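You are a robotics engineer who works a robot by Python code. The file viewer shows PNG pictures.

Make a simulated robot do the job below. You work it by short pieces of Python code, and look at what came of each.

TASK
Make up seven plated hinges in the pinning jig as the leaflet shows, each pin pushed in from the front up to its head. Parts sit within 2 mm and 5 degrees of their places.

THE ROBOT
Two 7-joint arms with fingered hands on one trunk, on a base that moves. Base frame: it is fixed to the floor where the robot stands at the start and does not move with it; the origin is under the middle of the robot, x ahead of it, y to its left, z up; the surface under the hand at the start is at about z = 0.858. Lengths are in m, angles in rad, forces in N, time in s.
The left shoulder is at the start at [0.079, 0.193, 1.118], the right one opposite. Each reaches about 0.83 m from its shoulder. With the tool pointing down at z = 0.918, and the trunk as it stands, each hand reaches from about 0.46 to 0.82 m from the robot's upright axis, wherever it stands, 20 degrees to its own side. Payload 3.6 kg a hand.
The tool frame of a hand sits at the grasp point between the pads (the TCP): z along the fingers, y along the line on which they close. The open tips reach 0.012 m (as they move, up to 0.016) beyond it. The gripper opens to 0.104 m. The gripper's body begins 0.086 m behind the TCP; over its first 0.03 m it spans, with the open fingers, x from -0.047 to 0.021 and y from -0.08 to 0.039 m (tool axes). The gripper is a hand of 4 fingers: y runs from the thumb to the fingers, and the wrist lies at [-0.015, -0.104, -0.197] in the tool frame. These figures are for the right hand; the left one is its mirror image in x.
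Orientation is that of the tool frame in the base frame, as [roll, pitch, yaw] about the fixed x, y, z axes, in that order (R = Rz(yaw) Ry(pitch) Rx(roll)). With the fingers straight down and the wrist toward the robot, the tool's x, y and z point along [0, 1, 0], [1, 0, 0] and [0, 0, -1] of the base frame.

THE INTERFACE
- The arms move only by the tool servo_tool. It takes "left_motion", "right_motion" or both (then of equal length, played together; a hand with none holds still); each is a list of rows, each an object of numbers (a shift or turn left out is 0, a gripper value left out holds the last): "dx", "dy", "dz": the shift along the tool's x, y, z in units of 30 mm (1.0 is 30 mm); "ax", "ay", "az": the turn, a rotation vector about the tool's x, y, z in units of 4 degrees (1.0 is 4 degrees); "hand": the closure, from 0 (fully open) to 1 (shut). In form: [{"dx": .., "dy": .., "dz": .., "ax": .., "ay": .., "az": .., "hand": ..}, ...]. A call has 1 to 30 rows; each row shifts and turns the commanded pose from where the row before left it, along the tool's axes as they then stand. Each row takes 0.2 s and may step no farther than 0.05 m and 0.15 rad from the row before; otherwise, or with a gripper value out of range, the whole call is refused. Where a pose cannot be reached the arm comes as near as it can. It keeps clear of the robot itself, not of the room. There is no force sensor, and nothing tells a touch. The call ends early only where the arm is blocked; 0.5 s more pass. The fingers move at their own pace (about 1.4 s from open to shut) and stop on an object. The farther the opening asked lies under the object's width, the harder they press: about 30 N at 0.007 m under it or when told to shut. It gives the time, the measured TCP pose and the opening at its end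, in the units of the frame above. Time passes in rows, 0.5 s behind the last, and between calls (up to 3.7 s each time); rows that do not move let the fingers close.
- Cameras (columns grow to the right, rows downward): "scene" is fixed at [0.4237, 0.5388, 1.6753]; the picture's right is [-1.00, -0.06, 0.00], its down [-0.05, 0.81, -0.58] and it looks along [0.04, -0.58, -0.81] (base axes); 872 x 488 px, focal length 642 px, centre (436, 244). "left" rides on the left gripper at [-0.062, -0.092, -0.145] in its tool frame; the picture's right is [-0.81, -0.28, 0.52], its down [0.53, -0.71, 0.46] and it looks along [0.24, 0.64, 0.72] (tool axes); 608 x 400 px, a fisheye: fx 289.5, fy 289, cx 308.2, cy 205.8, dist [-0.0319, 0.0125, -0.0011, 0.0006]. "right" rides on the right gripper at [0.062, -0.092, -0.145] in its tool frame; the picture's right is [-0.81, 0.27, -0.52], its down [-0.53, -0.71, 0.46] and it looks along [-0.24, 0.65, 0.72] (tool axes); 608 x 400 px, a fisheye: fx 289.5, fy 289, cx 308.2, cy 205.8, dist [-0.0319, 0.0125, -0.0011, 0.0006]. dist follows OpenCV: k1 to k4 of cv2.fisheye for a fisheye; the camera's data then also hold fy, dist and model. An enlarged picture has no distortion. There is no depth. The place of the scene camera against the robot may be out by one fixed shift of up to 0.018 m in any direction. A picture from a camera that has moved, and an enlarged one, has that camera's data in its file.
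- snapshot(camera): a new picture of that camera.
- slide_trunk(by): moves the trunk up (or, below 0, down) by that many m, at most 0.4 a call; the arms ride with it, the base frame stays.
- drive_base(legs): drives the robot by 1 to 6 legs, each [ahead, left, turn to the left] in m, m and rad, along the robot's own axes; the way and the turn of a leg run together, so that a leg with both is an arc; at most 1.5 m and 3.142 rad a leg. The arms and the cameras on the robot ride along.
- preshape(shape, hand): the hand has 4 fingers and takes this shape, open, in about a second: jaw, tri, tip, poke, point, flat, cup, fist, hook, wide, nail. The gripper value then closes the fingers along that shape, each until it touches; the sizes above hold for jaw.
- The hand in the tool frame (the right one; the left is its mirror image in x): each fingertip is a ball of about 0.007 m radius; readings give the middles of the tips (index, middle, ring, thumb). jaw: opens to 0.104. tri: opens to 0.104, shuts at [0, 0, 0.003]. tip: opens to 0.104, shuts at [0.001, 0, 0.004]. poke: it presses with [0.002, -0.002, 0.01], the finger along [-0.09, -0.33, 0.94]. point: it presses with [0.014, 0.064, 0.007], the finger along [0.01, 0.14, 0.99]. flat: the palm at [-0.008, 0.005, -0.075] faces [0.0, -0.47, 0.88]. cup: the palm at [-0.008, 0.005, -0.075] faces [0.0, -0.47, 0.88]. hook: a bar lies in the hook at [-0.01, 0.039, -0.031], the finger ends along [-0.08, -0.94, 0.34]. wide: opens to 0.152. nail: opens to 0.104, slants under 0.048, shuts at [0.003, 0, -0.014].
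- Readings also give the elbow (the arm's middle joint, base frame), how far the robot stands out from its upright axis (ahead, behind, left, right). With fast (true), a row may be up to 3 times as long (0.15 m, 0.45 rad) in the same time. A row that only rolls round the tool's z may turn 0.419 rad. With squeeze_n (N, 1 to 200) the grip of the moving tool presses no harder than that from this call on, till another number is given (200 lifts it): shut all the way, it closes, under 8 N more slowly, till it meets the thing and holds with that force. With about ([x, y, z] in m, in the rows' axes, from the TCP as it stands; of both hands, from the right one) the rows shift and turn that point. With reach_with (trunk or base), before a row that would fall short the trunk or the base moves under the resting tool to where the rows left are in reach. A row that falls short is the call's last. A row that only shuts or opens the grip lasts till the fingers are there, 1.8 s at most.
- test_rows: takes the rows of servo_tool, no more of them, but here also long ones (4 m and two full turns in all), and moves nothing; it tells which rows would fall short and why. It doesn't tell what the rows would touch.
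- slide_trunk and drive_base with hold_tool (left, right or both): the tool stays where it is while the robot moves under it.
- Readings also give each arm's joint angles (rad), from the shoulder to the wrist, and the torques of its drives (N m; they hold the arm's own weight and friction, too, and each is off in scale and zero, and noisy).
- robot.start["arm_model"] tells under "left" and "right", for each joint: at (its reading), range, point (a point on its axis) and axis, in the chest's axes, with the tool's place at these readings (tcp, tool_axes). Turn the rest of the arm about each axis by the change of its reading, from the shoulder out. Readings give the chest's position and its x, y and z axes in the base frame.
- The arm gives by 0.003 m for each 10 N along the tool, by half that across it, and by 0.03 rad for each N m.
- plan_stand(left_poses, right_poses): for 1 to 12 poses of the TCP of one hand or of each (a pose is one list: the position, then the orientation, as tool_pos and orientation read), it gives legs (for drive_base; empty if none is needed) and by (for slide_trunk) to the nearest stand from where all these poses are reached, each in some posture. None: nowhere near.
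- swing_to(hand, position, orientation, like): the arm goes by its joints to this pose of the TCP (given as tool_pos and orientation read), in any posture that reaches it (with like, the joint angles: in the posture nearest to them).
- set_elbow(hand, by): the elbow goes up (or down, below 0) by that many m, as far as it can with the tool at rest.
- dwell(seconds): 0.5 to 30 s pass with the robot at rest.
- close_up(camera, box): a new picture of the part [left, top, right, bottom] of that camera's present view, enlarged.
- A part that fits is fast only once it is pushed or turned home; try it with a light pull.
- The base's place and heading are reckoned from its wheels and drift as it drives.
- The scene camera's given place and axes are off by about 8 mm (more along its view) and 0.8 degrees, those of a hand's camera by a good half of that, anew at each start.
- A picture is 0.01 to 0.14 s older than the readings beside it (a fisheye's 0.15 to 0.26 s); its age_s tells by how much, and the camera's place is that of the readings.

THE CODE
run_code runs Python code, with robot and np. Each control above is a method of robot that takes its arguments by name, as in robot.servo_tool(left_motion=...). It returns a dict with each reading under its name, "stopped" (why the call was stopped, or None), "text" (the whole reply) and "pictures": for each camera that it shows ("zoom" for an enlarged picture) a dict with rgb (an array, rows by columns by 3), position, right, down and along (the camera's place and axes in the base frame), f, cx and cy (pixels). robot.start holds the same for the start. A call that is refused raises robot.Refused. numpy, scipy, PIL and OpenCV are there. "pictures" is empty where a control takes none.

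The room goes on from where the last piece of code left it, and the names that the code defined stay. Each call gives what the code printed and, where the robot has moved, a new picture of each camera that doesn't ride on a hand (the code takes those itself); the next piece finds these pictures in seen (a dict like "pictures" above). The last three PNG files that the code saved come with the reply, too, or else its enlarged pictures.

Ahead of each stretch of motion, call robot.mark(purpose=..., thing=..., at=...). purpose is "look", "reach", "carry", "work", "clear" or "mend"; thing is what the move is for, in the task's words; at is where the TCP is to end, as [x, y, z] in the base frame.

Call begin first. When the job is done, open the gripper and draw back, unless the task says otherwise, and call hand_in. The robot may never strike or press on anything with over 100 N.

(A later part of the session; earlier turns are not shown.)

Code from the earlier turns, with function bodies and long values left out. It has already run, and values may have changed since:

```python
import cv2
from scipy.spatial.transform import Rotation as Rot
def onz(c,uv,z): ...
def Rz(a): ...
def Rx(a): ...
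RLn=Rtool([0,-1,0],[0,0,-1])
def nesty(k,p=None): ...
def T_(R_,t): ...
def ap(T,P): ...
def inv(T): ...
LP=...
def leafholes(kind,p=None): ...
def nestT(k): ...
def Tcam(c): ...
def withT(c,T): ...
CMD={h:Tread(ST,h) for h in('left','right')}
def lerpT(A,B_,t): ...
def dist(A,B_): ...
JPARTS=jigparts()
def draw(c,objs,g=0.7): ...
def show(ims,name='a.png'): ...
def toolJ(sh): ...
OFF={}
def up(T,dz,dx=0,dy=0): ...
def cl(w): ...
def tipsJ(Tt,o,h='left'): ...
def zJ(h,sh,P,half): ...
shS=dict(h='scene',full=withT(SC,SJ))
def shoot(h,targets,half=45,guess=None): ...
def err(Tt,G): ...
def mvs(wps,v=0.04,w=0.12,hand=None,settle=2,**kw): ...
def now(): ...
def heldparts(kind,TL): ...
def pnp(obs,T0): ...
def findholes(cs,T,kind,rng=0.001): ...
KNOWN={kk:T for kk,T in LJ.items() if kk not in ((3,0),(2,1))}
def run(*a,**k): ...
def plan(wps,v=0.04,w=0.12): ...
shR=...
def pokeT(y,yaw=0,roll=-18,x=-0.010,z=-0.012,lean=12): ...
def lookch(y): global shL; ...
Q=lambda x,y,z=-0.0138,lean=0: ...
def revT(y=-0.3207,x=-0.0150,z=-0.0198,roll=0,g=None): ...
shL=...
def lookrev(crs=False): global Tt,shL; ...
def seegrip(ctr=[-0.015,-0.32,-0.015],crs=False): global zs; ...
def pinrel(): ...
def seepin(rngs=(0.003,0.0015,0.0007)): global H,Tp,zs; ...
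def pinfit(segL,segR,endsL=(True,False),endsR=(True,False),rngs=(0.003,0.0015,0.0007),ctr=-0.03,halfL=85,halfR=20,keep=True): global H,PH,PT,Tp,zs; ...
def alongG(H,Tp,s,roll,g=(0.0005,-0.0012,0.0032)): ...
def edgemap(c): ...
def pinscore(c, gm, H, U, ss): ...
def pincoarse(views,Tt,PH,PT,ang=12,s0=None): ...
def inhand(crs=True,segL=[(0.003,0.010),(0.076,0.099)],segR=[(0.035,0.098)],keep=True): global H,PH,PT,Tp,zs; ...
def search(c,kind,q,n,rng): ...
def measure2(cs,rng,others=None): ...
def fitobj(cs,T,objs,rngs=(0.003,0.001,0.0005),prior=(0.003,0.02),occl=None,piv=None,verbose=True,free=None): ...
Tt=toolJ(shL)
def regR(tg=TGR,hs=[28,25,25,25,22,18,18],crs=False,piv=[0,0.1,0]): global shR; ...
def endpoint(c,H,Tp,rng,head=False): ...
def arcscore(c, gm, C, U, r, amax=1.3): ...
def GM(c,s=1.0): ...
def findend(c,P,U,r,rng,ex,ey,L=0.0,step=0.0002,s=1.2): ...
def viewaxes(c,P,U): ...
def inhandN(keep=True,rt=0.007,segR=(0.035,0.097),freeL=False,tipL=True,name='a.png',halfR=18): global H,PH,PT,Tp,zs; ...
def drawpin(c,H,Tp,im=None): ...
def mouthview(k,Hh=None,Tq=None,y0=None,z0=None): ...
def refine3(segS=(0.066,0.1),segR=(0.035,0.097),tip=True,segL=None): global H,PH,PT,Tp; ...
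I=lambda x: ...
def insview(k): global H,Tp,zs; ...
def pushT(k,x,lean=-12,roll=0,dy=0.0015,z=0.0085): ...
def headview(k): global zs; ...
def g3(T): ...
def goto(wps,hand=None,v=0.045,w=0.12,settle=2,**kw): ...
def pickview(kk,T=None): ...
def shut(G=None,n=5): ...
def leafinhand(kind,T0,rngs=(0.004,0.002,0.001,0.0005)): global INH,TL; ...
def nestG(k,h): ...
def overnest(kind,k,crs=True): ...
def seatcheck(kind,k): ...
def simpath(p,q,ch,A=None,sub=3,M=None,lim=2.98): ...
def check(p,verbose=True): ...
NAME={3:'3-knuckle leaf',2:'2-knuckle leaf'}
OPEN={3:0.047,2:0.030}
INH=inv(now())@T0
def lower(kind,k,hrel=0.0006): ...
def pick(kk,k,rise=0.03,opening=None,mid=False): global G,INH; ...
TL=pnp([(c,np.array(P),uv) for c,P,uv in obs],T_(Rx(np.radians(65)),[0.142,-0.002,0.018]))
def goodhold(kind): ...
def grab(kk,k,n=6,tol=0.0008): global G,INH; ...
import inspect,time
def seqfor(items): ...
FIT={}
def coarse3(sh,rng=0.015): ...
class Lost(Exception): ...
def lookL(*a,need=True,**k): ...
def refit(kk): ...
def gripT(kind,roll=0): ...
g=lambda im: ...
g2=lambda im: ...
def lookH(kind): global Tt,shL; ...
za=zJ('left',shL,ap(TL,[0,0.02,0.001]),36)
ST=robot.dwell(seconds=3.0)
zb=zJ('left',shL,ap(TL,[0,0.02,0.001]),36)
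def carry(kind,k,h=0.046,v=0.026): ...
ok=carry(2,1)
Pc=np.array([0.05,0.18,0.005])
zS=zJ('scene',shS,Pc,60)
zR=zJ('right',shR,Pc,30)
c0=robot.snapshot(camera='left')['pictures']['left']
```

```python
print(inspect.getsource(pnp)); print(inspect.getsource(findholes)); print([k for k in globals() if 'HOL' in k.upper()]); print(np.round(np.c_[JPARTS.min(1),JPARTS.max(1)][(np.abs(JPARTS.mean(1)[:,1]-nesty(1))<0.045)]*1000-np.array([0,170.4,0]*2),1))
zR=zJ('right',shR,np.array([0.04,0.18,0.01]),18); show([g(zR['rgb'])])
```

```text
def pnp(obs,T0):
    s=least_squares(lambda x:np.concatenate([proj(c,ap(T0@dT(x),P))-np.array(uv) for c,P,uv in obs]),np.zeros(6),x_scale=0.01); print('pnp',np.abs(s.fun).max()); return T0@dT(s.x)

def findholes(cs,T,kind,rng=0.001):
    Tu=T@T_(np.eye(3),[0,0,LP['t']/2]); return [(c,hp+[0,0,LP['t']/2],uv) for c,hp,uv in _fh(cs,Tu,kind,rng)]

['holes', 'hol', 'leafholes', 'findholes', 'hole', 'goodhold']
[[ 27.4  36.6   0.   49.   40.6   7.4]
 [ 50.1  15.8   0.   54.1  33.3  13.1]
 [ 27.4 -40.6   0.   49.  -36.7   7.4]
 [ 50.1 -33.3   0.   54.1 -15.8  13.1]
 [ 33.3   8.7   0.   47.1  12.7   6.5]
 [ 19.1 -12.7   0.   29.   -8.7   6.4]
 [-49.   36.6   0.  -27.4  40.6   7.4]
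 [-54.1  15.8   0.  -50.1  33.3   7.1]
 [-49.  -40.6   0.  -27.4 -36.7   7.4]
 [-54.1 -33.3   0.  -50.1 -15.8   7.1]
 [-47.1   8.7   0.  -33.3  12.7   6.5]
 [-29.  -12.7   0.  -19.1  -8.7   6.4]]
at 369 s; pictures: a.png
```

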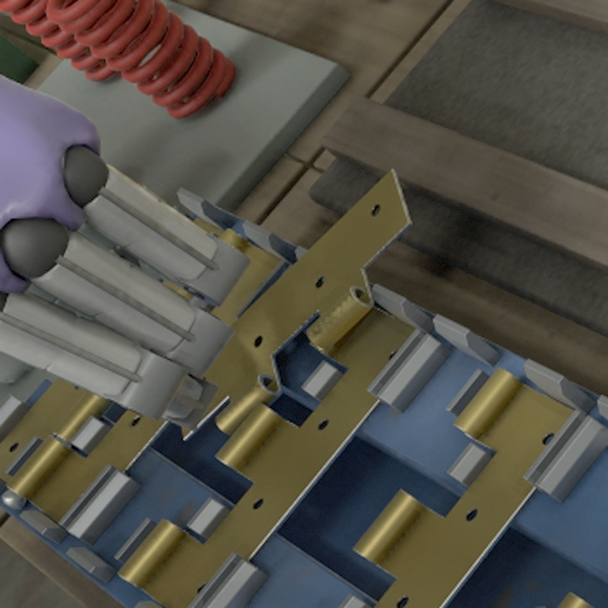

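```python
print(LP)
Hh=leafholes(2) if callable(leafholes) else None; print(Hh)
Hh=np.array(Hh); Hs_=Hh[np.argsort(-Hh[:,0])]
obs=[(zR,[0.0497,0.0363,0.0015],(393,170)),(zR,[0.0497,0.0131,0.0015],(409,221)),(zR,np.r_[Hs_[0][:2],0.001],(376,209)),(zR,np.r_[Hs_[1][:2],0.001],(319,282)),(zR,np.r_[Hs_[2][:2],0.001],(258,342)),(zR,[-0.0497,0.0131,0.0015],(184,436)),
     (zS,np.r_[Hs_[0][:2],0.001],(372,192)),(zS,[0.0497,0.0363,0.0015],(333,188)),(zS,[0.0497,0.0131,0.0015],(382,146))]
T1=pnp([(c,np.array(P),uv) for c,P,uv in obs],T_(Rz(-0.4)@Rx(0.3),[0.03,0.17,0.005]))
T1=fitobj([zR,zS],T1,[(2,np.eye(4))],(0.001,0.0006),prior=(0.002,0.03),piv=[0,0.018,0])
print(np.round(T1,4),np.round(np.degrees(Rot.from_matrix(T1[:3,:3]).as_euler('xyz')),1))
print(np.round((ap(T1,[[sx*0.0497,y,0] for sx in(-1,1) for y in(0.0131,0.0363)]+[[x,0,0.0043] for x in(-0.0293,-0.0105,0.0105,0.0293)]+[[0,0.0174,0.0014]])-[0,nesty(1),0])*1000,1))
print(np.round((tipsJ(Tt,ST)-[0,nesty(1),0])*1000,1))
show([draw(zR,[(2,T1,(0,255,0))]),draw(zS,[(2,T1,(0,255,0))])])
```

```text
{'xl': np.float64(0.04971208864310361), 'yo': np.float64(0.03628704099618046), 'yi': np.float64(0.013094794488089471), 't': 0.0015, 'R': np.float64(0.0037242471252018974), 'k1': np.float64(0.009441275743921774), 'k2': np.float64(0.010512289476785026), 'k3': np.float64(0.029283041276848863), 'k4': np.float64(0.0309029065394689), 'hx1': 0.0137, 'hy1': 0.0217, 'hx2': 0.0401, 'hy2': 0.0277, 'hr': 0.0019, 'zc': np.float64(0.004285438839702791)}
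[[-0.0401  0.0277  0.0015]
 [-0.0137  0.0217  0.0015]
 [ 0.0137  0.0217  0.0015]
 [ 0.0401  0.0277  0.0015]]
pnp 1.6415275617222846
  fit n=152 holes=1 med=0.025mm d [ 0.01 -0.27 -0.11] [0.49 0.02 0.53] sd [0.09 0.23 0.17]
[[ 0.8359  0.4947 -0.2377  0.0253]
 [-0.5214  0.851  -0.0625  0.1693]
 [ 0.1714  0.1762  0.9693  0.0051]
 [ 0.      0.      0.      1.    ]] [ 10.3  -9.9 -32. ]
[[ -9.8  36.   -1.1]
 [  1.7  55.7   3. ]
 [ 73.3 -15.9  15.9]
 [ 84.8   3.9  20. ]
 [ -0.2  13.9   4.3]
 [ 15.5   4.1   7.5]
 [ 33.   -6.8  11.1]
 [ 48.8 -16.6  14.3]
 [ 33.6  13.6   9.5]]
[[-1.7 17.5 23.3]
 [10.2 24.7 58.9]
 [25.7 27.1 67. ]
 [ 1.1 28.7 24.3]]
at 369 s; pictures: a.png
```

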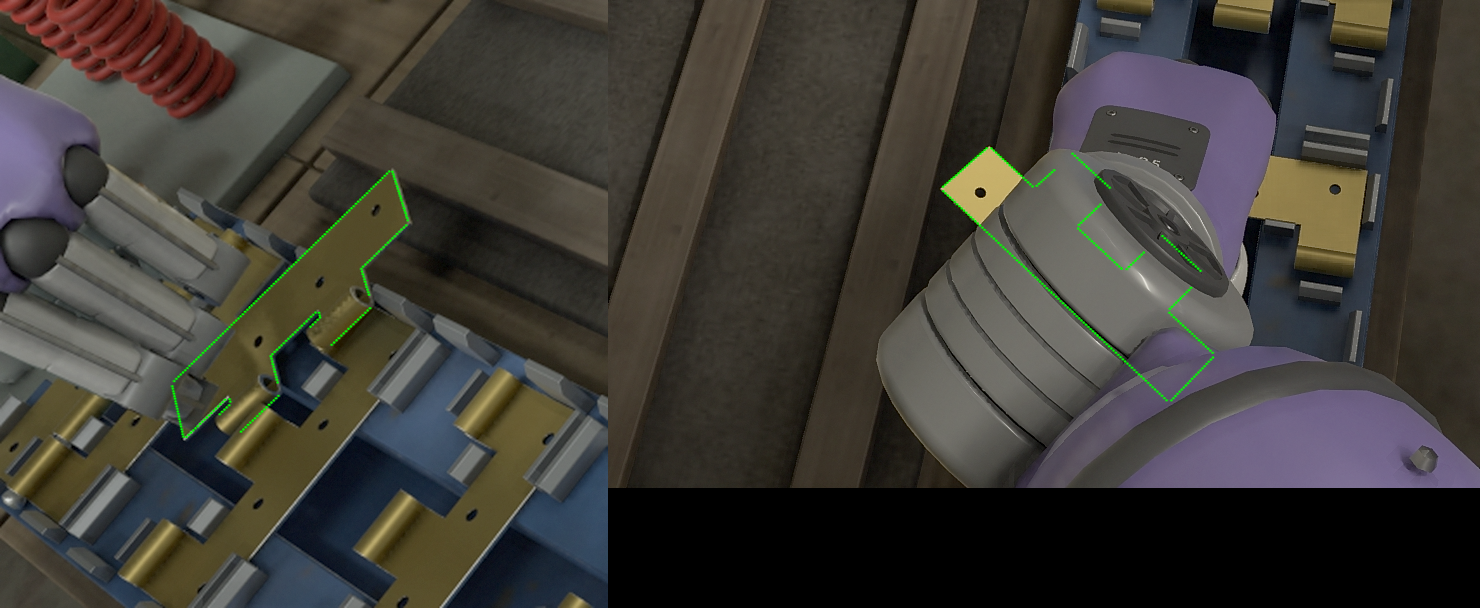

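```python
kk=(2,0); TF=T1.copy()
def gripN(z=-0.0083): return T_(Rx(np.radians(-1.2))@RLn,[0.0024,0.0243,z])
def nup(T,L,d): return T_(np.eye(3),L[:3,2]*d)@T
G=TF@gripN(); N=now()
robot.mark(purpose='mend',thing=NAME[2],at=ap(OFF['left'],G[:3,3]).tolist())
ok=goto([(up(N,0.012,0.005),0.012),nup(G,TF,0.02),(nup(G,TF,0.0135),0.006)],hand=0.028,v=0.02,w=0.11)
lookL(True,rng=0.009,occl=heldparts(2,TF)); leafinhand(2,TF); err(TL,TF); TF=TL.copy(); G=TF@gripN(); err(Tt,G); print(ST['left_fingertips'])
```

```text
sim: rows 9 err 0.0000 clear 0.159/0.159 margin 0.21 q [ 1.57  1.26 -1.52  2.23 -1.44  1.07  1.78]
left t=371.4 J [ 35.152  194.5093  11.2735] err mm [-0.03 -0.63  1.83] deg [ 0.04  0.01 -0.23] w 0.0275 stopped None
  coarse [ 1. -1.  2.]
  fit n=1125 holes=12 med=0.034mm d [-0.05 -0.29 -1.41] [-0.03 -0.36  0.47] sd [0.04 0.04 0.07]
  fit n=131 holes=3 med=0.019mm d [-0.22  0.18  0.06] [-0.09  0.32 -0.35] sd [0.19 0.32 0.47]
  tool in leaf [ 0.99 24.66  4.73] [-1.36 -0.07 -0.14] tips [[-0.8, 4.3, 18.6], [-1.4, 46.7, 19.6]]
  at [ 25.07 169.61   5.17] off goal mm [-0.21  0.32  0.06] deg [ 0.17  0.34 -0.29]
  at [ 37.13 189.69  14.26] off goal mm [-4.02  0.21 12.48] deg [-0.14  0.03 -0.18]
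[[-0.0017, 0.0207, -0.0134], [0.0094, -0.0041, -0.047], [0.0254, -0.0071, -0.0551], [-0.0024, -0.0217, -0.0154]]
at 371 s; pictures: scene, a.png
```

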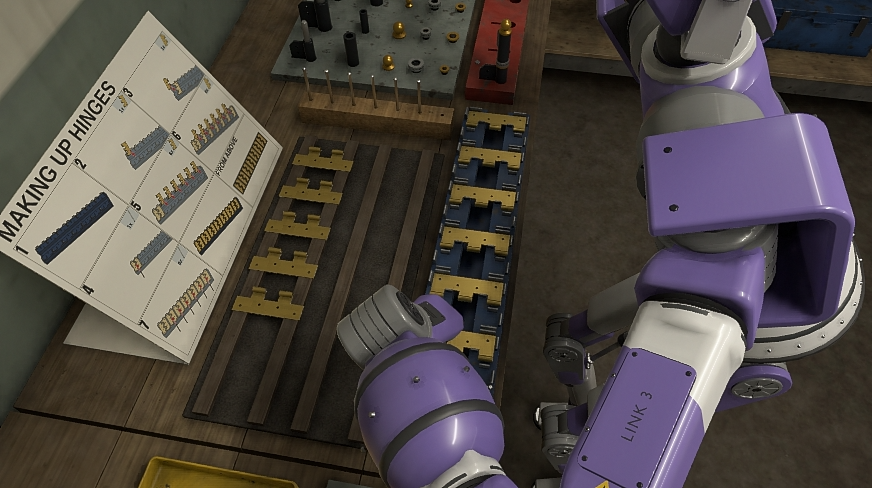

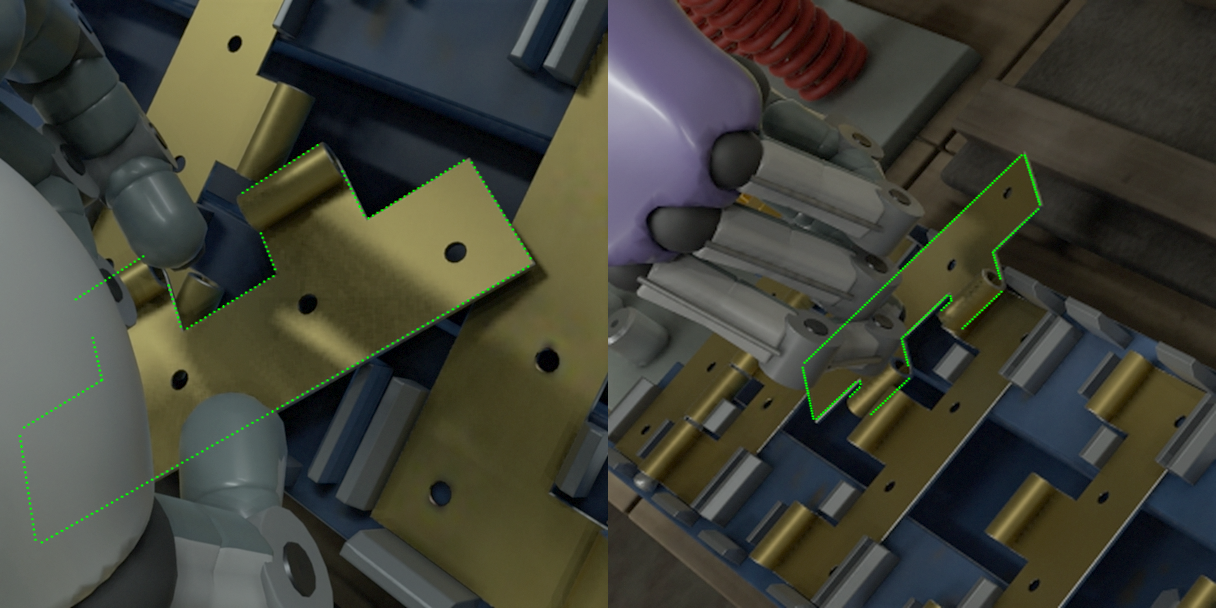

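```python
G=TF@T_(np.eye(3),[-0.0008,0,0])@gripN(-0.0084)
mvs([nup(G,TF,0.008),nup(G,TF,-0.0008)],v=0.005)
lookL(occl=heldparts(2,TF)); leafinhand(2,TF); err(TL,TF); TF=TL.copy(); G=TF@T_(np.eye(3),[-0.0008,0,0])@gripN(-0.0084); err(Tt,G); print(ST['left_fingertips'],ST['left_joint torques'])
```

```text
left t=372.9 J [ 39.2185 194.016   -2.1347] err mm [ 0.38 -1.49  1.9 ] deg [-0.22  0.16 -0.03] w 0.0277 stopped None
  fit n=1009 holes=12 med=0.030mm d [-0.22  0.28 -0.92] [ 0.22 -0.01 -0.31] sd [0.04 0.04 0.06]
  fit n=116 holes=2 med=0.023mm d [-0.02 -0.2  -0.39] [-0.16 -0.02 -0.17] sd [0.23 0.44 0.54]
  tool in leaf [ 2.08 24.57 -7.94] [-1.17 -0.03  0.52] tips [[0.4, 3.8, 6.5], [-0.5, 46.6, 7.0]]
  at [ 24.99 169.49   4.8 ] off goal mm [-0.08 -0.11 -0.37] deg [-0.1   0.08 -0.19]
  at [ 40.92 189.68   1.7 ] off goal mm [ 0.43 -0.05  0.58] deg [-0.11 -0.07  0.5 ]
[[-0.0019, 0.021, -0.014], [0.0094, -0.0041, -0.047], [0.0254, -0.0071, -0.0551], [-0.0024, -0.0217, -0.0154]] [7.75, 3.92, 5.3, 0.19, 0.17, -0.34, 0.03]
at 373 s; pictures: scene, a.png
```

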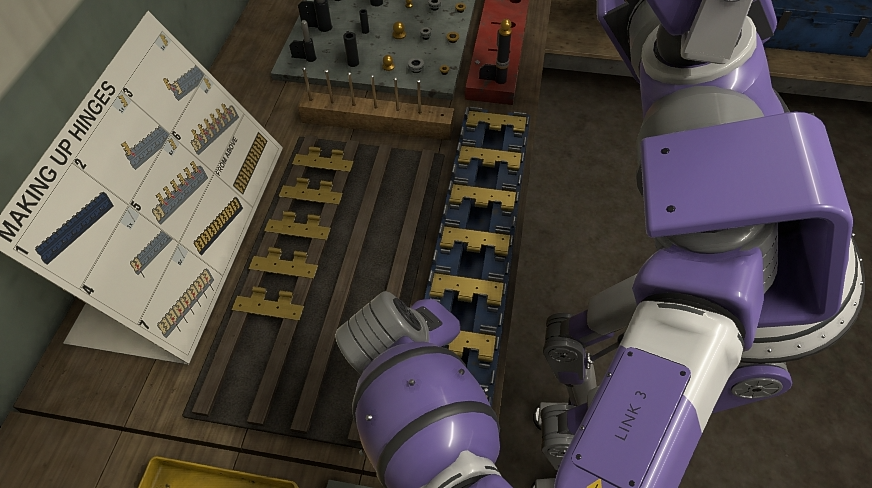

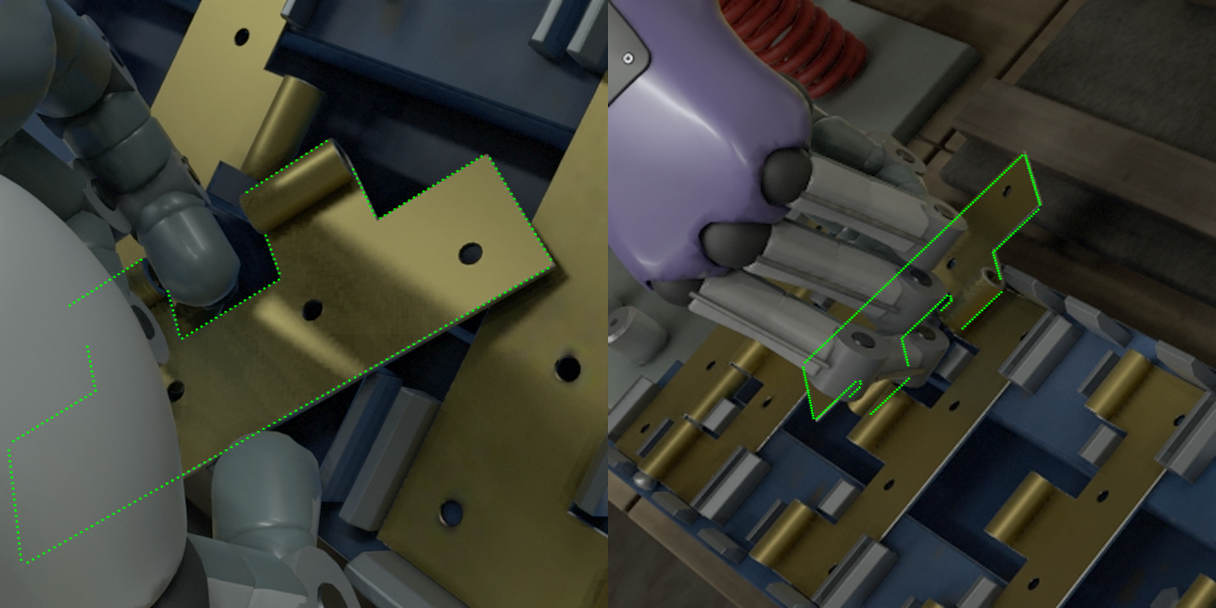

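```python
p=plan([nup(now(),TF,-0.0008)],v=0.002); run(pl=p+[p[-1]]*5,hl=[None]*len(p)+[1.0]+[None]*4,squeeze_n=5)
lookL(occl=heldparts(2,TF)); leafinhand(2,TF); err(TL,TF); print(ST['left_fingertips'],ST['left_grip_width'])
za=zJ('left',shL,ap(TL,[0,0.02,0.001]),36); show([g2(za['rgb'])],'b.png')
```

```text
left t=375.0 J [ 38.9134 194.8855  -1.9326] err mm [-0.01 -0.62  2.88] deg [-0.02  0.14  0.23] w 0.0176 stopped None
  fit n=1003 holes=12 med=0.033mm d [-0.19 -0.84 -0.45] [-0.12  0.01 -0.04] sd [0.04 0.04 0.06]
  fit n=113 holes=2 med=0.023mm d [ 0.04  2.88 -0.11] [-0.65  0.    0.56] sd [0.21 0.42 0.53]
  tool in leaf [ 1.87 22.65 -8.23] [-0.41  0.03 -0.03] tips [[-1.0, 7.2, 5.9], [0.1, 39.9, 6.2]]
  at [ 26.6  171.81   5.42] off goal mm [1.61 2.32 0.62] deg [-0.67  0.31  0.44]
[[-0.0029, 0.0156, -0.014], [0.0085, -0.0032, -0.056], [0.0248, -0.006, -0.0634], [-0.0018, -0.0171, -0.0146]] 0.0176
at 375 s; pictures: scene, a.png, b.png
```

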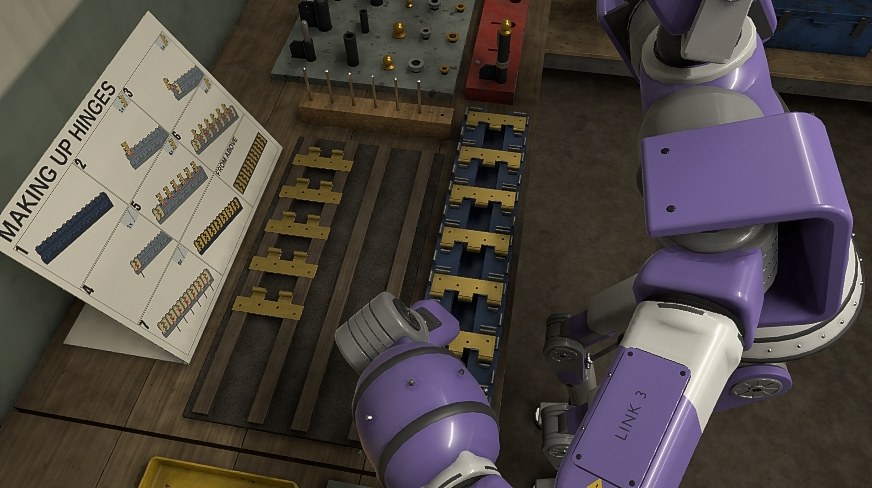

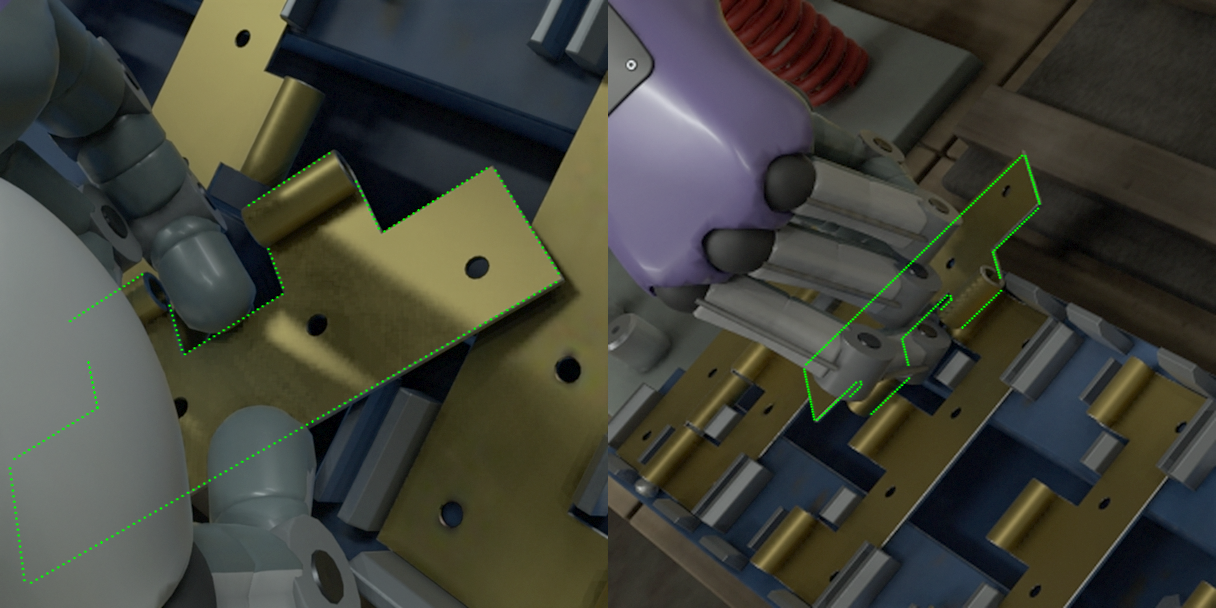

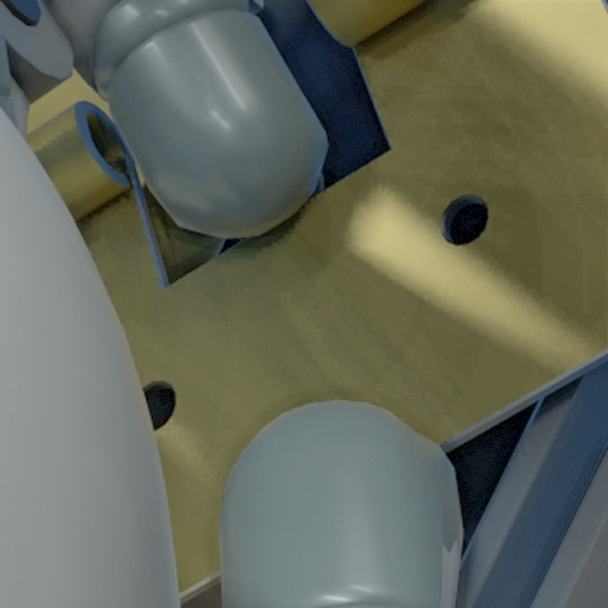

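```python
N=now()
robot.mark(purpose='carry',thing=NAME[2],at=ap(OFF['left'],nestG(1,0.006)[:3,3]).tolist())
mvs([(up(N,0.011),0.004),up(nestG(1,0.0165),0,-0.002),(up(nestG(1,0.013),0,-0.002),0.003)],v=0.007,w=0.06,settle=1)
if ST['left_grip_width']>0.01: overnest(2,1,True)
else: print('LOST')
```

```text
left t=378.5 J [ -2.7977 199.2592   0.25  ] err mm [-0.06  1.33  1.62] deg [-0.25  0.24 -0.16] w 0.0171 stopped None
  coarse [-1. -0.  1.]
  fit n=994 holes=8 med=0.056mm d [ 0.43 -0.39 -1.05] [0.08 0.15 0.32] sd [0.03 0.04 0.07]
  fit n=142 holes=2 med=0.015mm d [0.03 0.41 0.  ] [-0.45 -0.13  0.1 ] sd [0.14 0.34 0.48]
  tool in leaf [ 1.83 22.3  -8.2 ] [ 0.03  0.16 -0.13] tips [[-1.1, 6.7, 5.8], [0.1, 39.4, 6.4]]
  at [ -1.4  171.22  13.19] off goal mm [-1.4   0.83 13.19] deg [-0.52 -0.28 -0.22]
at 379 s; pictures: scene, a.png
```

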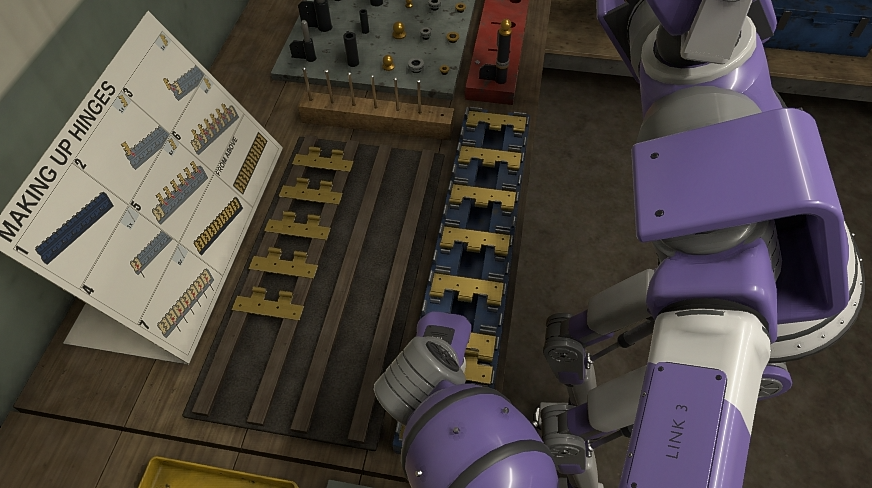

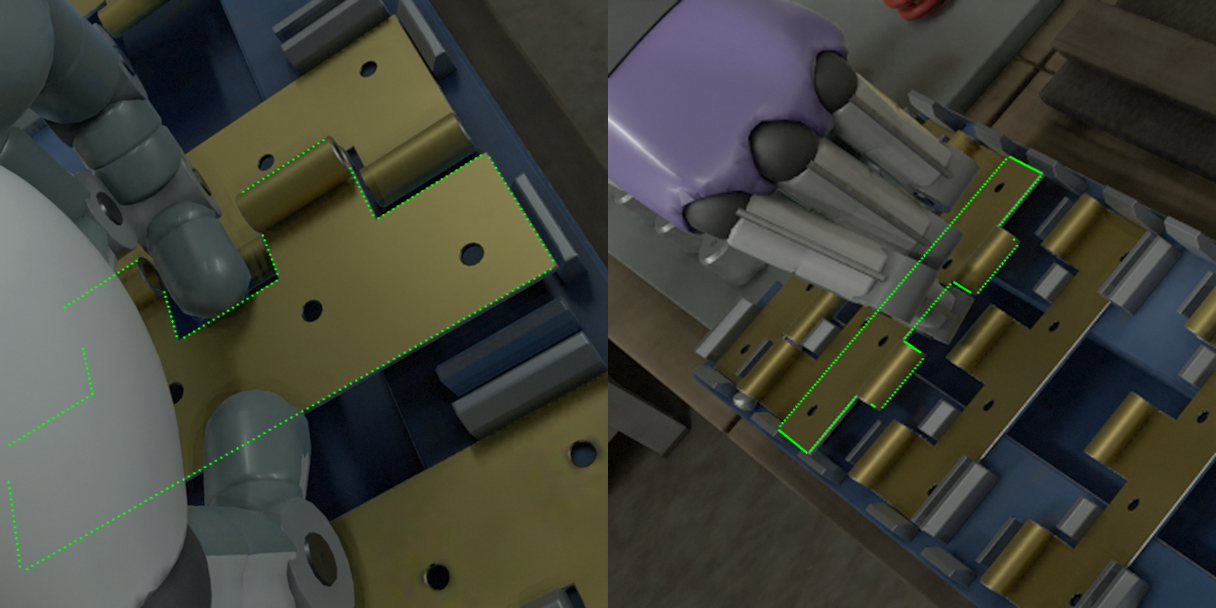

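```python
mvs([up(nestG(1,0.011),0,-0.0005),up(nestG(1,0.0058),0,-0.0003)],v=0.003,settle=1)
overnest(2,1,False); print(ST['left_grip_width'])
```

```text
left t=379.8 J [ -1.8915 196.66    -5.4564] err mm [-0.33 -0.54  3.12] deg [-0.37 -0.27  0.13] w 0.0177 stopped None
  fit n=951 holes=8 med=0.050mm d [-0.89  0.81 -0.51] [ 0.16  0.27 -0.21] sd [0.03 0.03 0.07]
  fit n=143 holes=2 med=0.016mm d [-0.28  0.51  0.56] [-3.46 -0.47 -0.14] sd [0.12 0.28 0.46]
  tool in leaf [ 2.03 22.32 -8.54] [3.5  0.63 0.02] tips [[-1.1, 6.4, 5.9], [-1.0, 40.3, 6.7]]
  at [  0.22 170.15   7.96] off goal mm [ 0.22 -0.24  7.96] deg [-3.63 -0.74  0.06]
0.0177
at 380 s; pictures: scene, a.png
```

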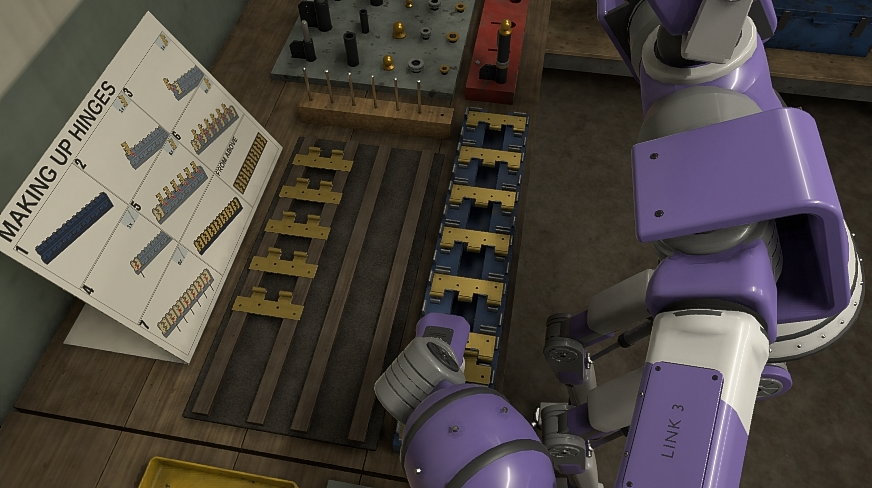

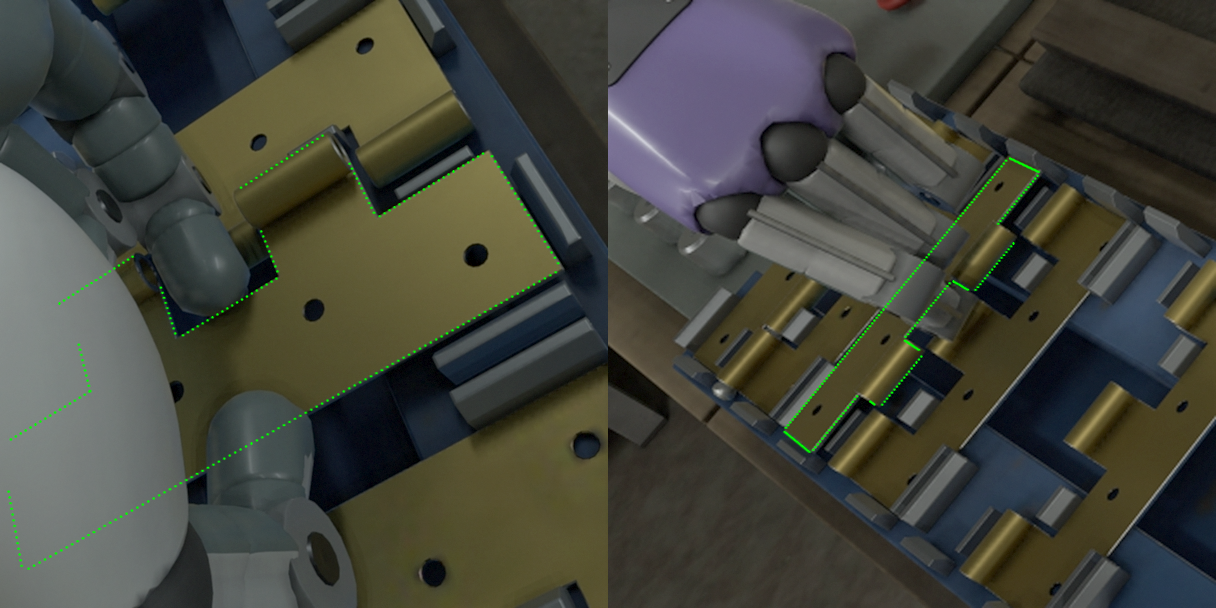

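```python
robot.mark(purpose='clear',thing=NAME[2],at=ap(OFF['left'],up(now(),0.03)[:3,3]).tolist())
run(pl=[CMD['left']]*2,hl=[cl(0.028),None]); ok=seatcheck(2,1); print(ok)
```

```text
left t=381.3 J [  0.076  198.7118  -7.2562] err mm [1.87 1.26 1.32] deg [-0.42 -0.2   0.13] w 0.0283 stopped None
  fit n=935 holes=8 med=0.041mm d [ 0.1  -1.78  0.94] [ 0.15 -0.04 -0.06] sd [0.03 0.04 0.09]
  fit n=108 holes=3 med=0.027mm d [-0.07  0.04  0.08] [ 0.19  0.59 -0.35] sd [0.15 0.26 0.38]
  tool in leaf [ 2.29 23.23 -3.02] [-0.47 -0.65  0.49] tips [[-0.0, 4.4, 12.0], [0.4, 45.1, 11.7]]
  at [ -0.18 170.43   0.02] off goal mm [-0.18  0.04  0.02] deg [ 0.19  0.59 -0.35]
  seated
True
at 381 s; pictures: scene, a.png
```

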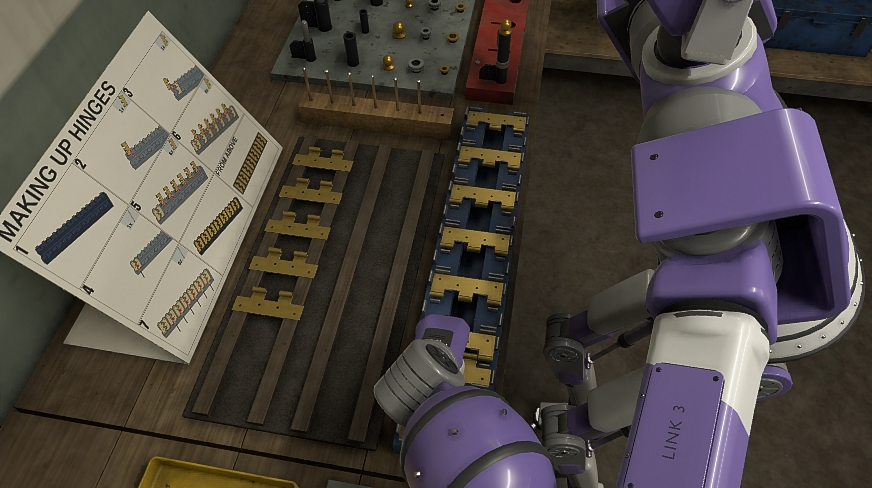

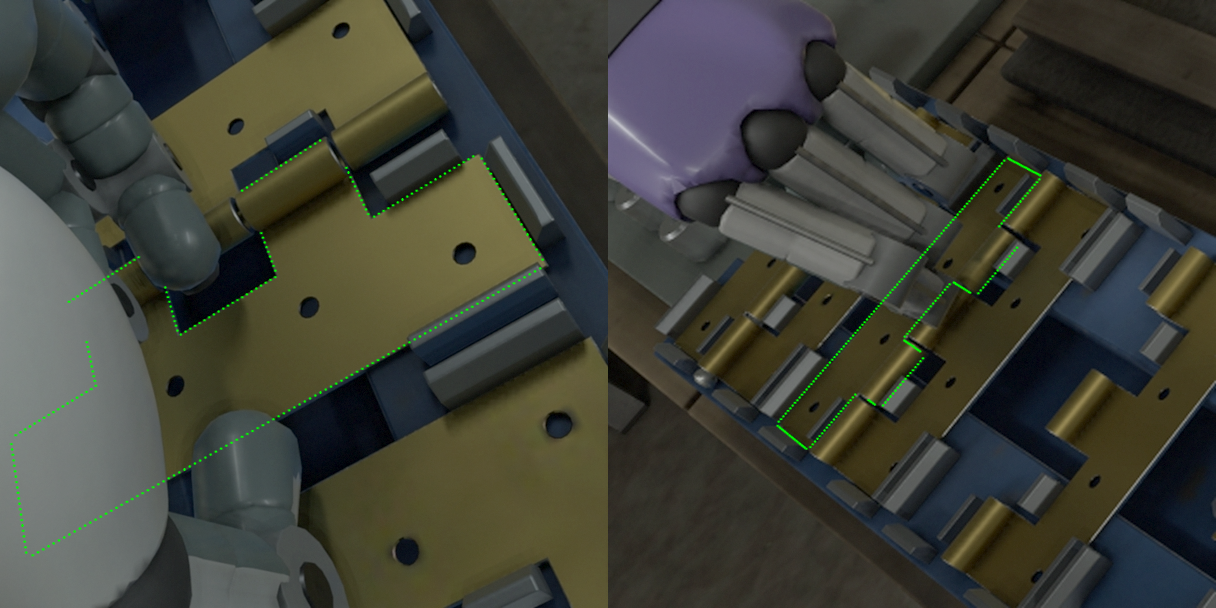

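```python
def gripT(kind,roll=0): return T_(Rx(np.radians(-8.3))@RLn,[0.0,0.0170,0.0054]) if kind==2 else T_(Rx(np.radians(2.0))@RLn,[0.0,-0.0163,0.0058])
OPEN[2]=0.048
def goodhold(kind):
    sg=-1 if kind==3 else 1; zt=[zJ('left',shL,ap(TL,[-0.012,sg*0.016,0]),80)]
    n=len(findholes(zt,TL,kind,0.0005)); w=ST['left_grip_width']; print('  holes',n,'width',w); return n>=2 and 0.028<w<0.041
def grab(kk,k,n=6,tol=0.0008):
    global G,INH
    kind=kk[0]
    for it in range(4):
        lookL(); refit(kk); G=KNOWN[kk]@gripT(kind); err(Tt,G); d=Tt[:3,3]-G[:3,3]; print('  tips in leaf',np.round(ap(inv(KNOWN[kk]),tipsJ(Tt,ST))[[0,1,3]]*1000,1).tolist())
        if abs(d[2])>0.005 or abs(d[0])>0.005 or abs(d[1])>0.005 or it==3 and abs(d[2])>0.0013: pickview(kk); print('off at the grip'); return False
        if it==3 or (-0.0012<d[2]<tol and abs(d[0])<0.0013 and abs(d[1])<0.0022 and dist(Tt,G)[1]<0.02): break
        mvs([up(G,0,*(-0.3*d[:2]))],v=0.003,w=0.04,settle=1)
    run(pl=[CMD['left']]*5,hl=[1.0]+[None]*4,squeeze_n=n); T0=KNOWN.pop(kk); INH=inv(now())@T0
    if not 0.03<ST['left_grip_width']<0.042: KNOWN[kk]=T0; lookL(need=False); pickview(kk); print('bad width'); return False
    robot.mark(purpose='carry',thing=NAME[kind],at=ap(OFF['left'],(nestT(k)@inv(INH))[:3,3]).tolist())
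    mvs([up(now(),0.012)],v=0.005,settle=2); lookH(kind)
    low=ap(TL,[[sx*0.05,y,0] for sx in(-1,1) for y in(0,0.0364*(1 if kind==2 else -1))])[:,2].min()
    d,a=dist(inv(INH),gripT(kind)); print('  held: off %.1f mm %.1f deg, lowest corner %.1f over battens'%(d*1000,np.degrees(a),(low+0.016)*1000))
    ok=goodhold(kind) and d<0.006 and a<0.25 and low>-0.0135
    if not ok: globals()['TLAST']=T0
    return ok
kk=(2,2); G=KNOWN[kk]@gripT(2); N=now()
robot.mark(purpose='reach',thing=NAME[2],at=ap(OFF['left'],G[:3,3]).tolist())
ok=goto([(up(N,0.018),0.012),up(N,0.045,0.015),up(G,0.06,-0.03)],settle=0)
if ok:
    ST=robot.preshape(shape='tri',hand='left'); print(ST['stopped'],ST['left_grip_width'])
    ok=goto([(up(G,0.022),0.012)],hand=0.048,settle=2)
    lookL(True); refit(kk); G=KNOWN[kk]@gripT(2); err(Tt,G); pickview(kk); print(ST['left_fingertips'])
```

```text
sim: rows 10 err 0.0001 clear 0.145/0.145 margin 0.22 q [ 1.66  0.76 -1.4   1.35 -1.05  1.12  1.91]
left t=383.8 J [237.854  132.0672  45.2967] err mm [-2.7   0.6   3.91] deg [0.29 0.01 0.15] w 0.0314 stopped None
None 0.097
  sim: rows 6 err 0.0001 clear 0.141/0.141 margin 0.87 q [ 1.61  0.63 -1.4   1.13 -1.05  1.14  1.79]
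left t=386.6 J [269.6735 132.4301   5.0403] err mm [-0.62  0.29  1.88] deg [0.11 0.03 0.09] w 0.0488 stopped None
  coarse [ 7. -3.  3.]
  fit n=549 holes=11 med=0.012mm d [-0.14  1.28 -0.82] [-0.57 -0.31 -0.06] sd [0.09 0.19 0.25]
  fit n=192 holes=2 med=0.023mm d [-0.05  0.12  0.23] [-0.04  0.05 -0.02] sd [0.12 0.27 0.41]
  at [267.12 130.15   9.3 ] off goal mm [-6.82  1.61 19.65] deg [0.6  0.26 0.08]
  tips in leaf [[-16.1, -12.8, 25.0], [-7.2, 49.8, 17.8]]
[[-0.0093, 0.0311, 0.0043], [0.0083, 0.0313, 0.003], [0.0251, -0.007, -0.0551], [-0.0003, -0.0319, 0.003]]
at 387 s; pictures: scene, a.png
```

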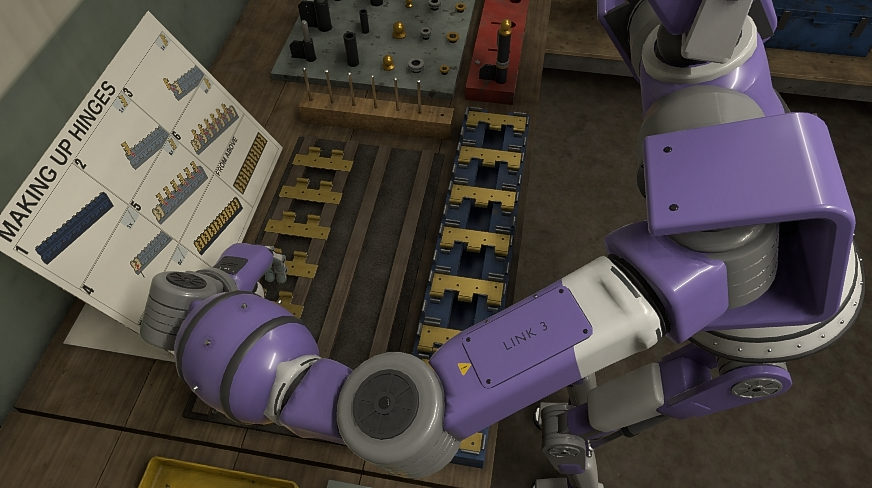

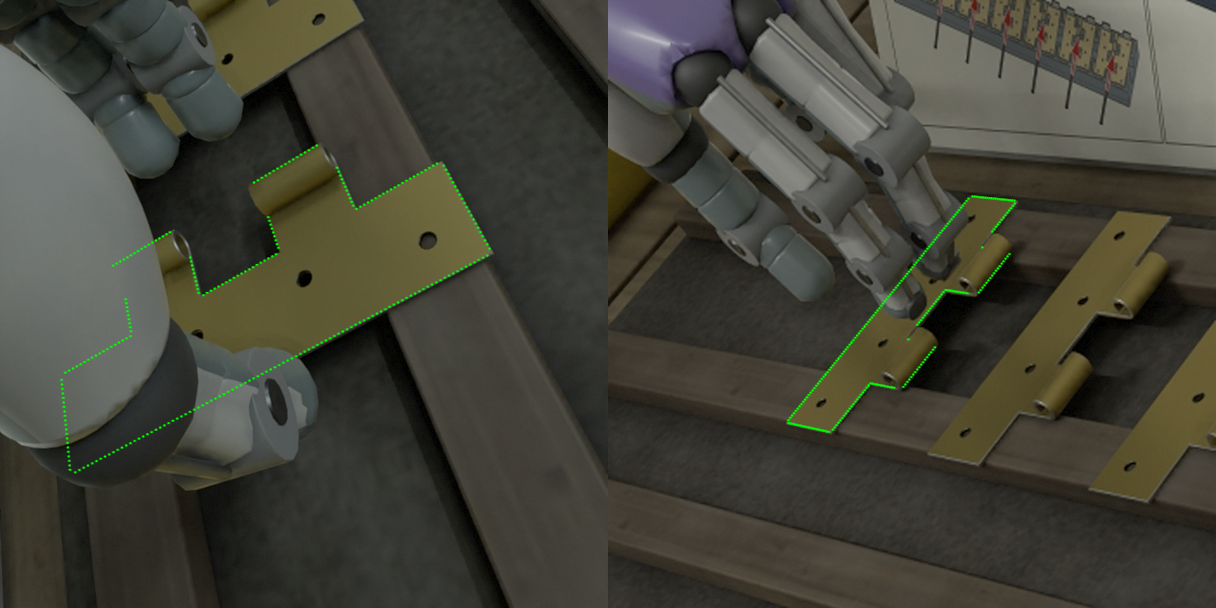

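```python
ok=goto([up(G,0.012),(G,0.007)],v=0.012) and grab(kk,2); print(ok, ST['left_fingertips'])
```

```text
sim: rows 5 err 0.0000 clear 0.122/0.122 margin 0.85 q [ 1.58  0.58 -1.38  1.01 -1.03  1.16  1.71]
left t=388.1 J [277.6497 132.0132 -14.0747] err mm [0.7  1.33 2.42] deg [0.34 0.21 0.28] w 0.0489 stopped None
  fit n=556 holes=11 med=0.013mm d [-1.93 -0.19 -0.43] [-0.12 -0.14 -0.11] sd [0.08 0.21 0.23]
  fit n=211 holes=3 med=0.032mm d [-0.01 -0.03 -0.03] [-0.03  0.03 -0.03] sd [0.08 0.21 0.28]
  at [275.87 128.74  -9.92] off goal mm [1.93 0.22 0.46] deg [0.16 0.11 0.13]
  tips in leaf [[-7.3, -14.2, 6.0], [10.3, -14.2, 7.3], [1.5, 48.4, -1.6]]
left t=389.0 J [275.6563 130.9728 -15.8731] err mm [1.13 0.52 1.08] deg [0.27 0.22 0.36] w 0.0485 stopped None
  fit n=549 holes=10 med=0.013mm d [ 0.15  0.48 -0.57] [ 0.13  0.06 -0.09] sd [0.08 0.21 0.24]
  fit n=206 holes=2 med=0.021mm d [ 0.02 -0.09 -0.04] [-0.01  0.01 -0.01] sd [0.1  0.27 0.36]
  at [273.21 127.97  -9.8 ] off goal mm [-0.75 -0.45  0.61] deg [-0.12 -0.07  0.1 ]
  tips in leaf [[-10.0, -14.9, 6.3], [7.6, -14.8, 7.6], [0.1, 49.0, -1.9]]
left t=390.8 J [275.3577 130.9379 -16.2726] err mm [0.83 0.52 0.68] deg [0.15 0.23 0.36] w 0.0362 stopped None
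left t=392.4 J [275.9546 131.9928  -4.7717] err mm [1.54 1.5  0.18] deg [ 0.11 -0.11 -0.1 ] w 0.0367 stopped None
  fit n=188 holes=2 med=0.022mm d [ 0.69  2.16 -0.07] [-1.25 -0.63  1.77] sd [0.13 0.37 0.5 ]
  tool in leaf [-1.48 14.3   6.01] [-7.17  0.68 -1.62] tips [[-10.2, -11.1, 4.2], [-1.3, 41.6, -1.3]]
  w 0.0367
  held: off 3.1 mm 2.1 deg, lowest corner 11.2 over battens
  holes 2 width 0.0367
True [[-0.008, 0.0252, 0.0051], [0.0091, 0.024, 0.004], [0.0251, -0.0052, -0.0632], [-0.0005, -0.028, 0.0039]]
at 392 s; pictures: scene, a.png
```

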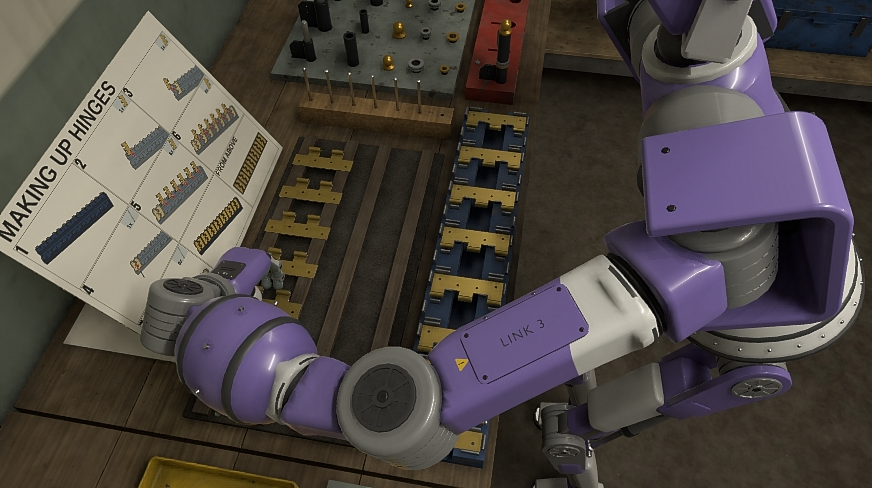

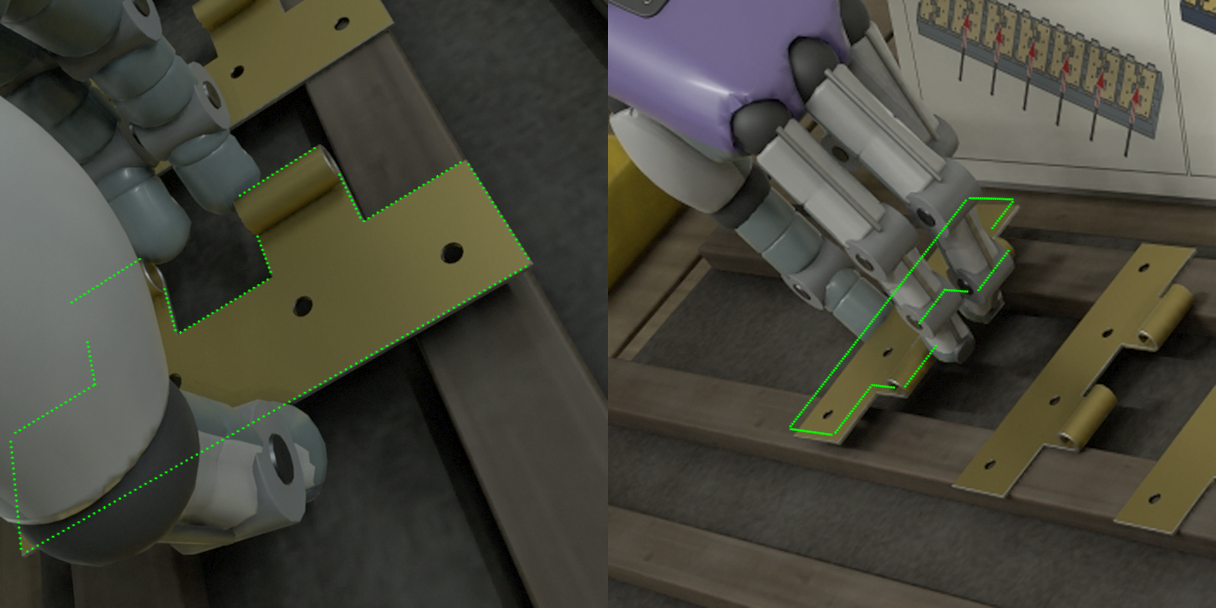

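```python
def carry(kind,k,h=0.036,v=0.03):
    N=now(); L=N@INH; E=nestG(k,h); f=np.clip((L[0,3]-0.14)/L[0,3],0.08,0.5)
    M=lerpT(up(N,h-L[2,3]),E,f)
    if not goto([(up(N,0.012),0.012),(M,0.025),up(E,-0.003,0.012),(up(nestG(k,0.018),0,-0.003),0.015)],v=v): return False
    if ST['left_grip_width']<0.02: print('LEAF LOST'); return False
    overnest(kind,k); d=TL[:3,3]-nestT(k)[:3,3]; return FIT['holes']>=2 and np.abs(d[:2]).max()<0.012 and d[2]>0.012 and dist(TL,nestT(k))[1]<0.15
ok=carry(2,2); print(ok,ST['left_grip_width'])
```

```text
sim: rows 14 err 0.0002 clear 0.134/0.134 margin 0.16 q [ 1.49  1.22 -1.57  2.35 -1.52  0.72  2.41]
left t=396.1 J [ -3.2174 102.7899  18.2735] err mm [-0.05  0.07  1.26] deg [ 0.07 -0.    0.07] w 0.0002 stopped None
LEAF LOST
False 0.0002
at 396 s; pictures: scene
```

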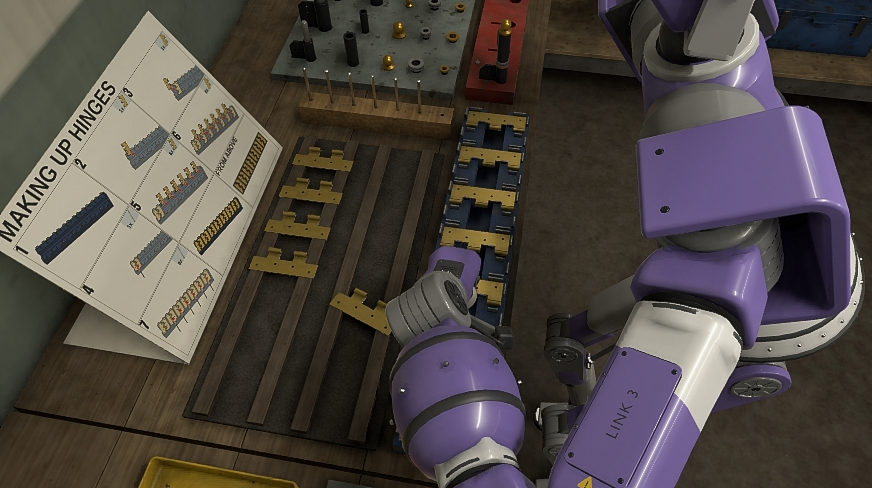

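```python
lookL(True,need=False); print(np.round(Tt[:3,3],4))
cS=withT(seen['scene'],Tcam(shS['full']))
P1=onz(cS,np.array([331,304.]),-0.015); P2=onz(cS,np.array([388,334.]),-0.015); print(P1,P2)
Pc=(P1+P2)/2
zS=zJ('scene',shS,Pc,50); zR=zJ('right',shR,Pc,30)
show([g(zS['rgb']),g(zR['rgb'])])
```

```text
coarse [-6. -0.  4.]
  fit n=1501 holes=16 med=0.040mm d [ 0.71  0.04 -1.45] [0.07 0.14 0.23] sd [0.03 0.04 0.07]
[0.0008 0.0994 0.0215]
[ 0.1873  0.1147 -0.015 ] [ 0.0969  0.1474 -0.015 ]
at 396 s; pictures: a.png
```

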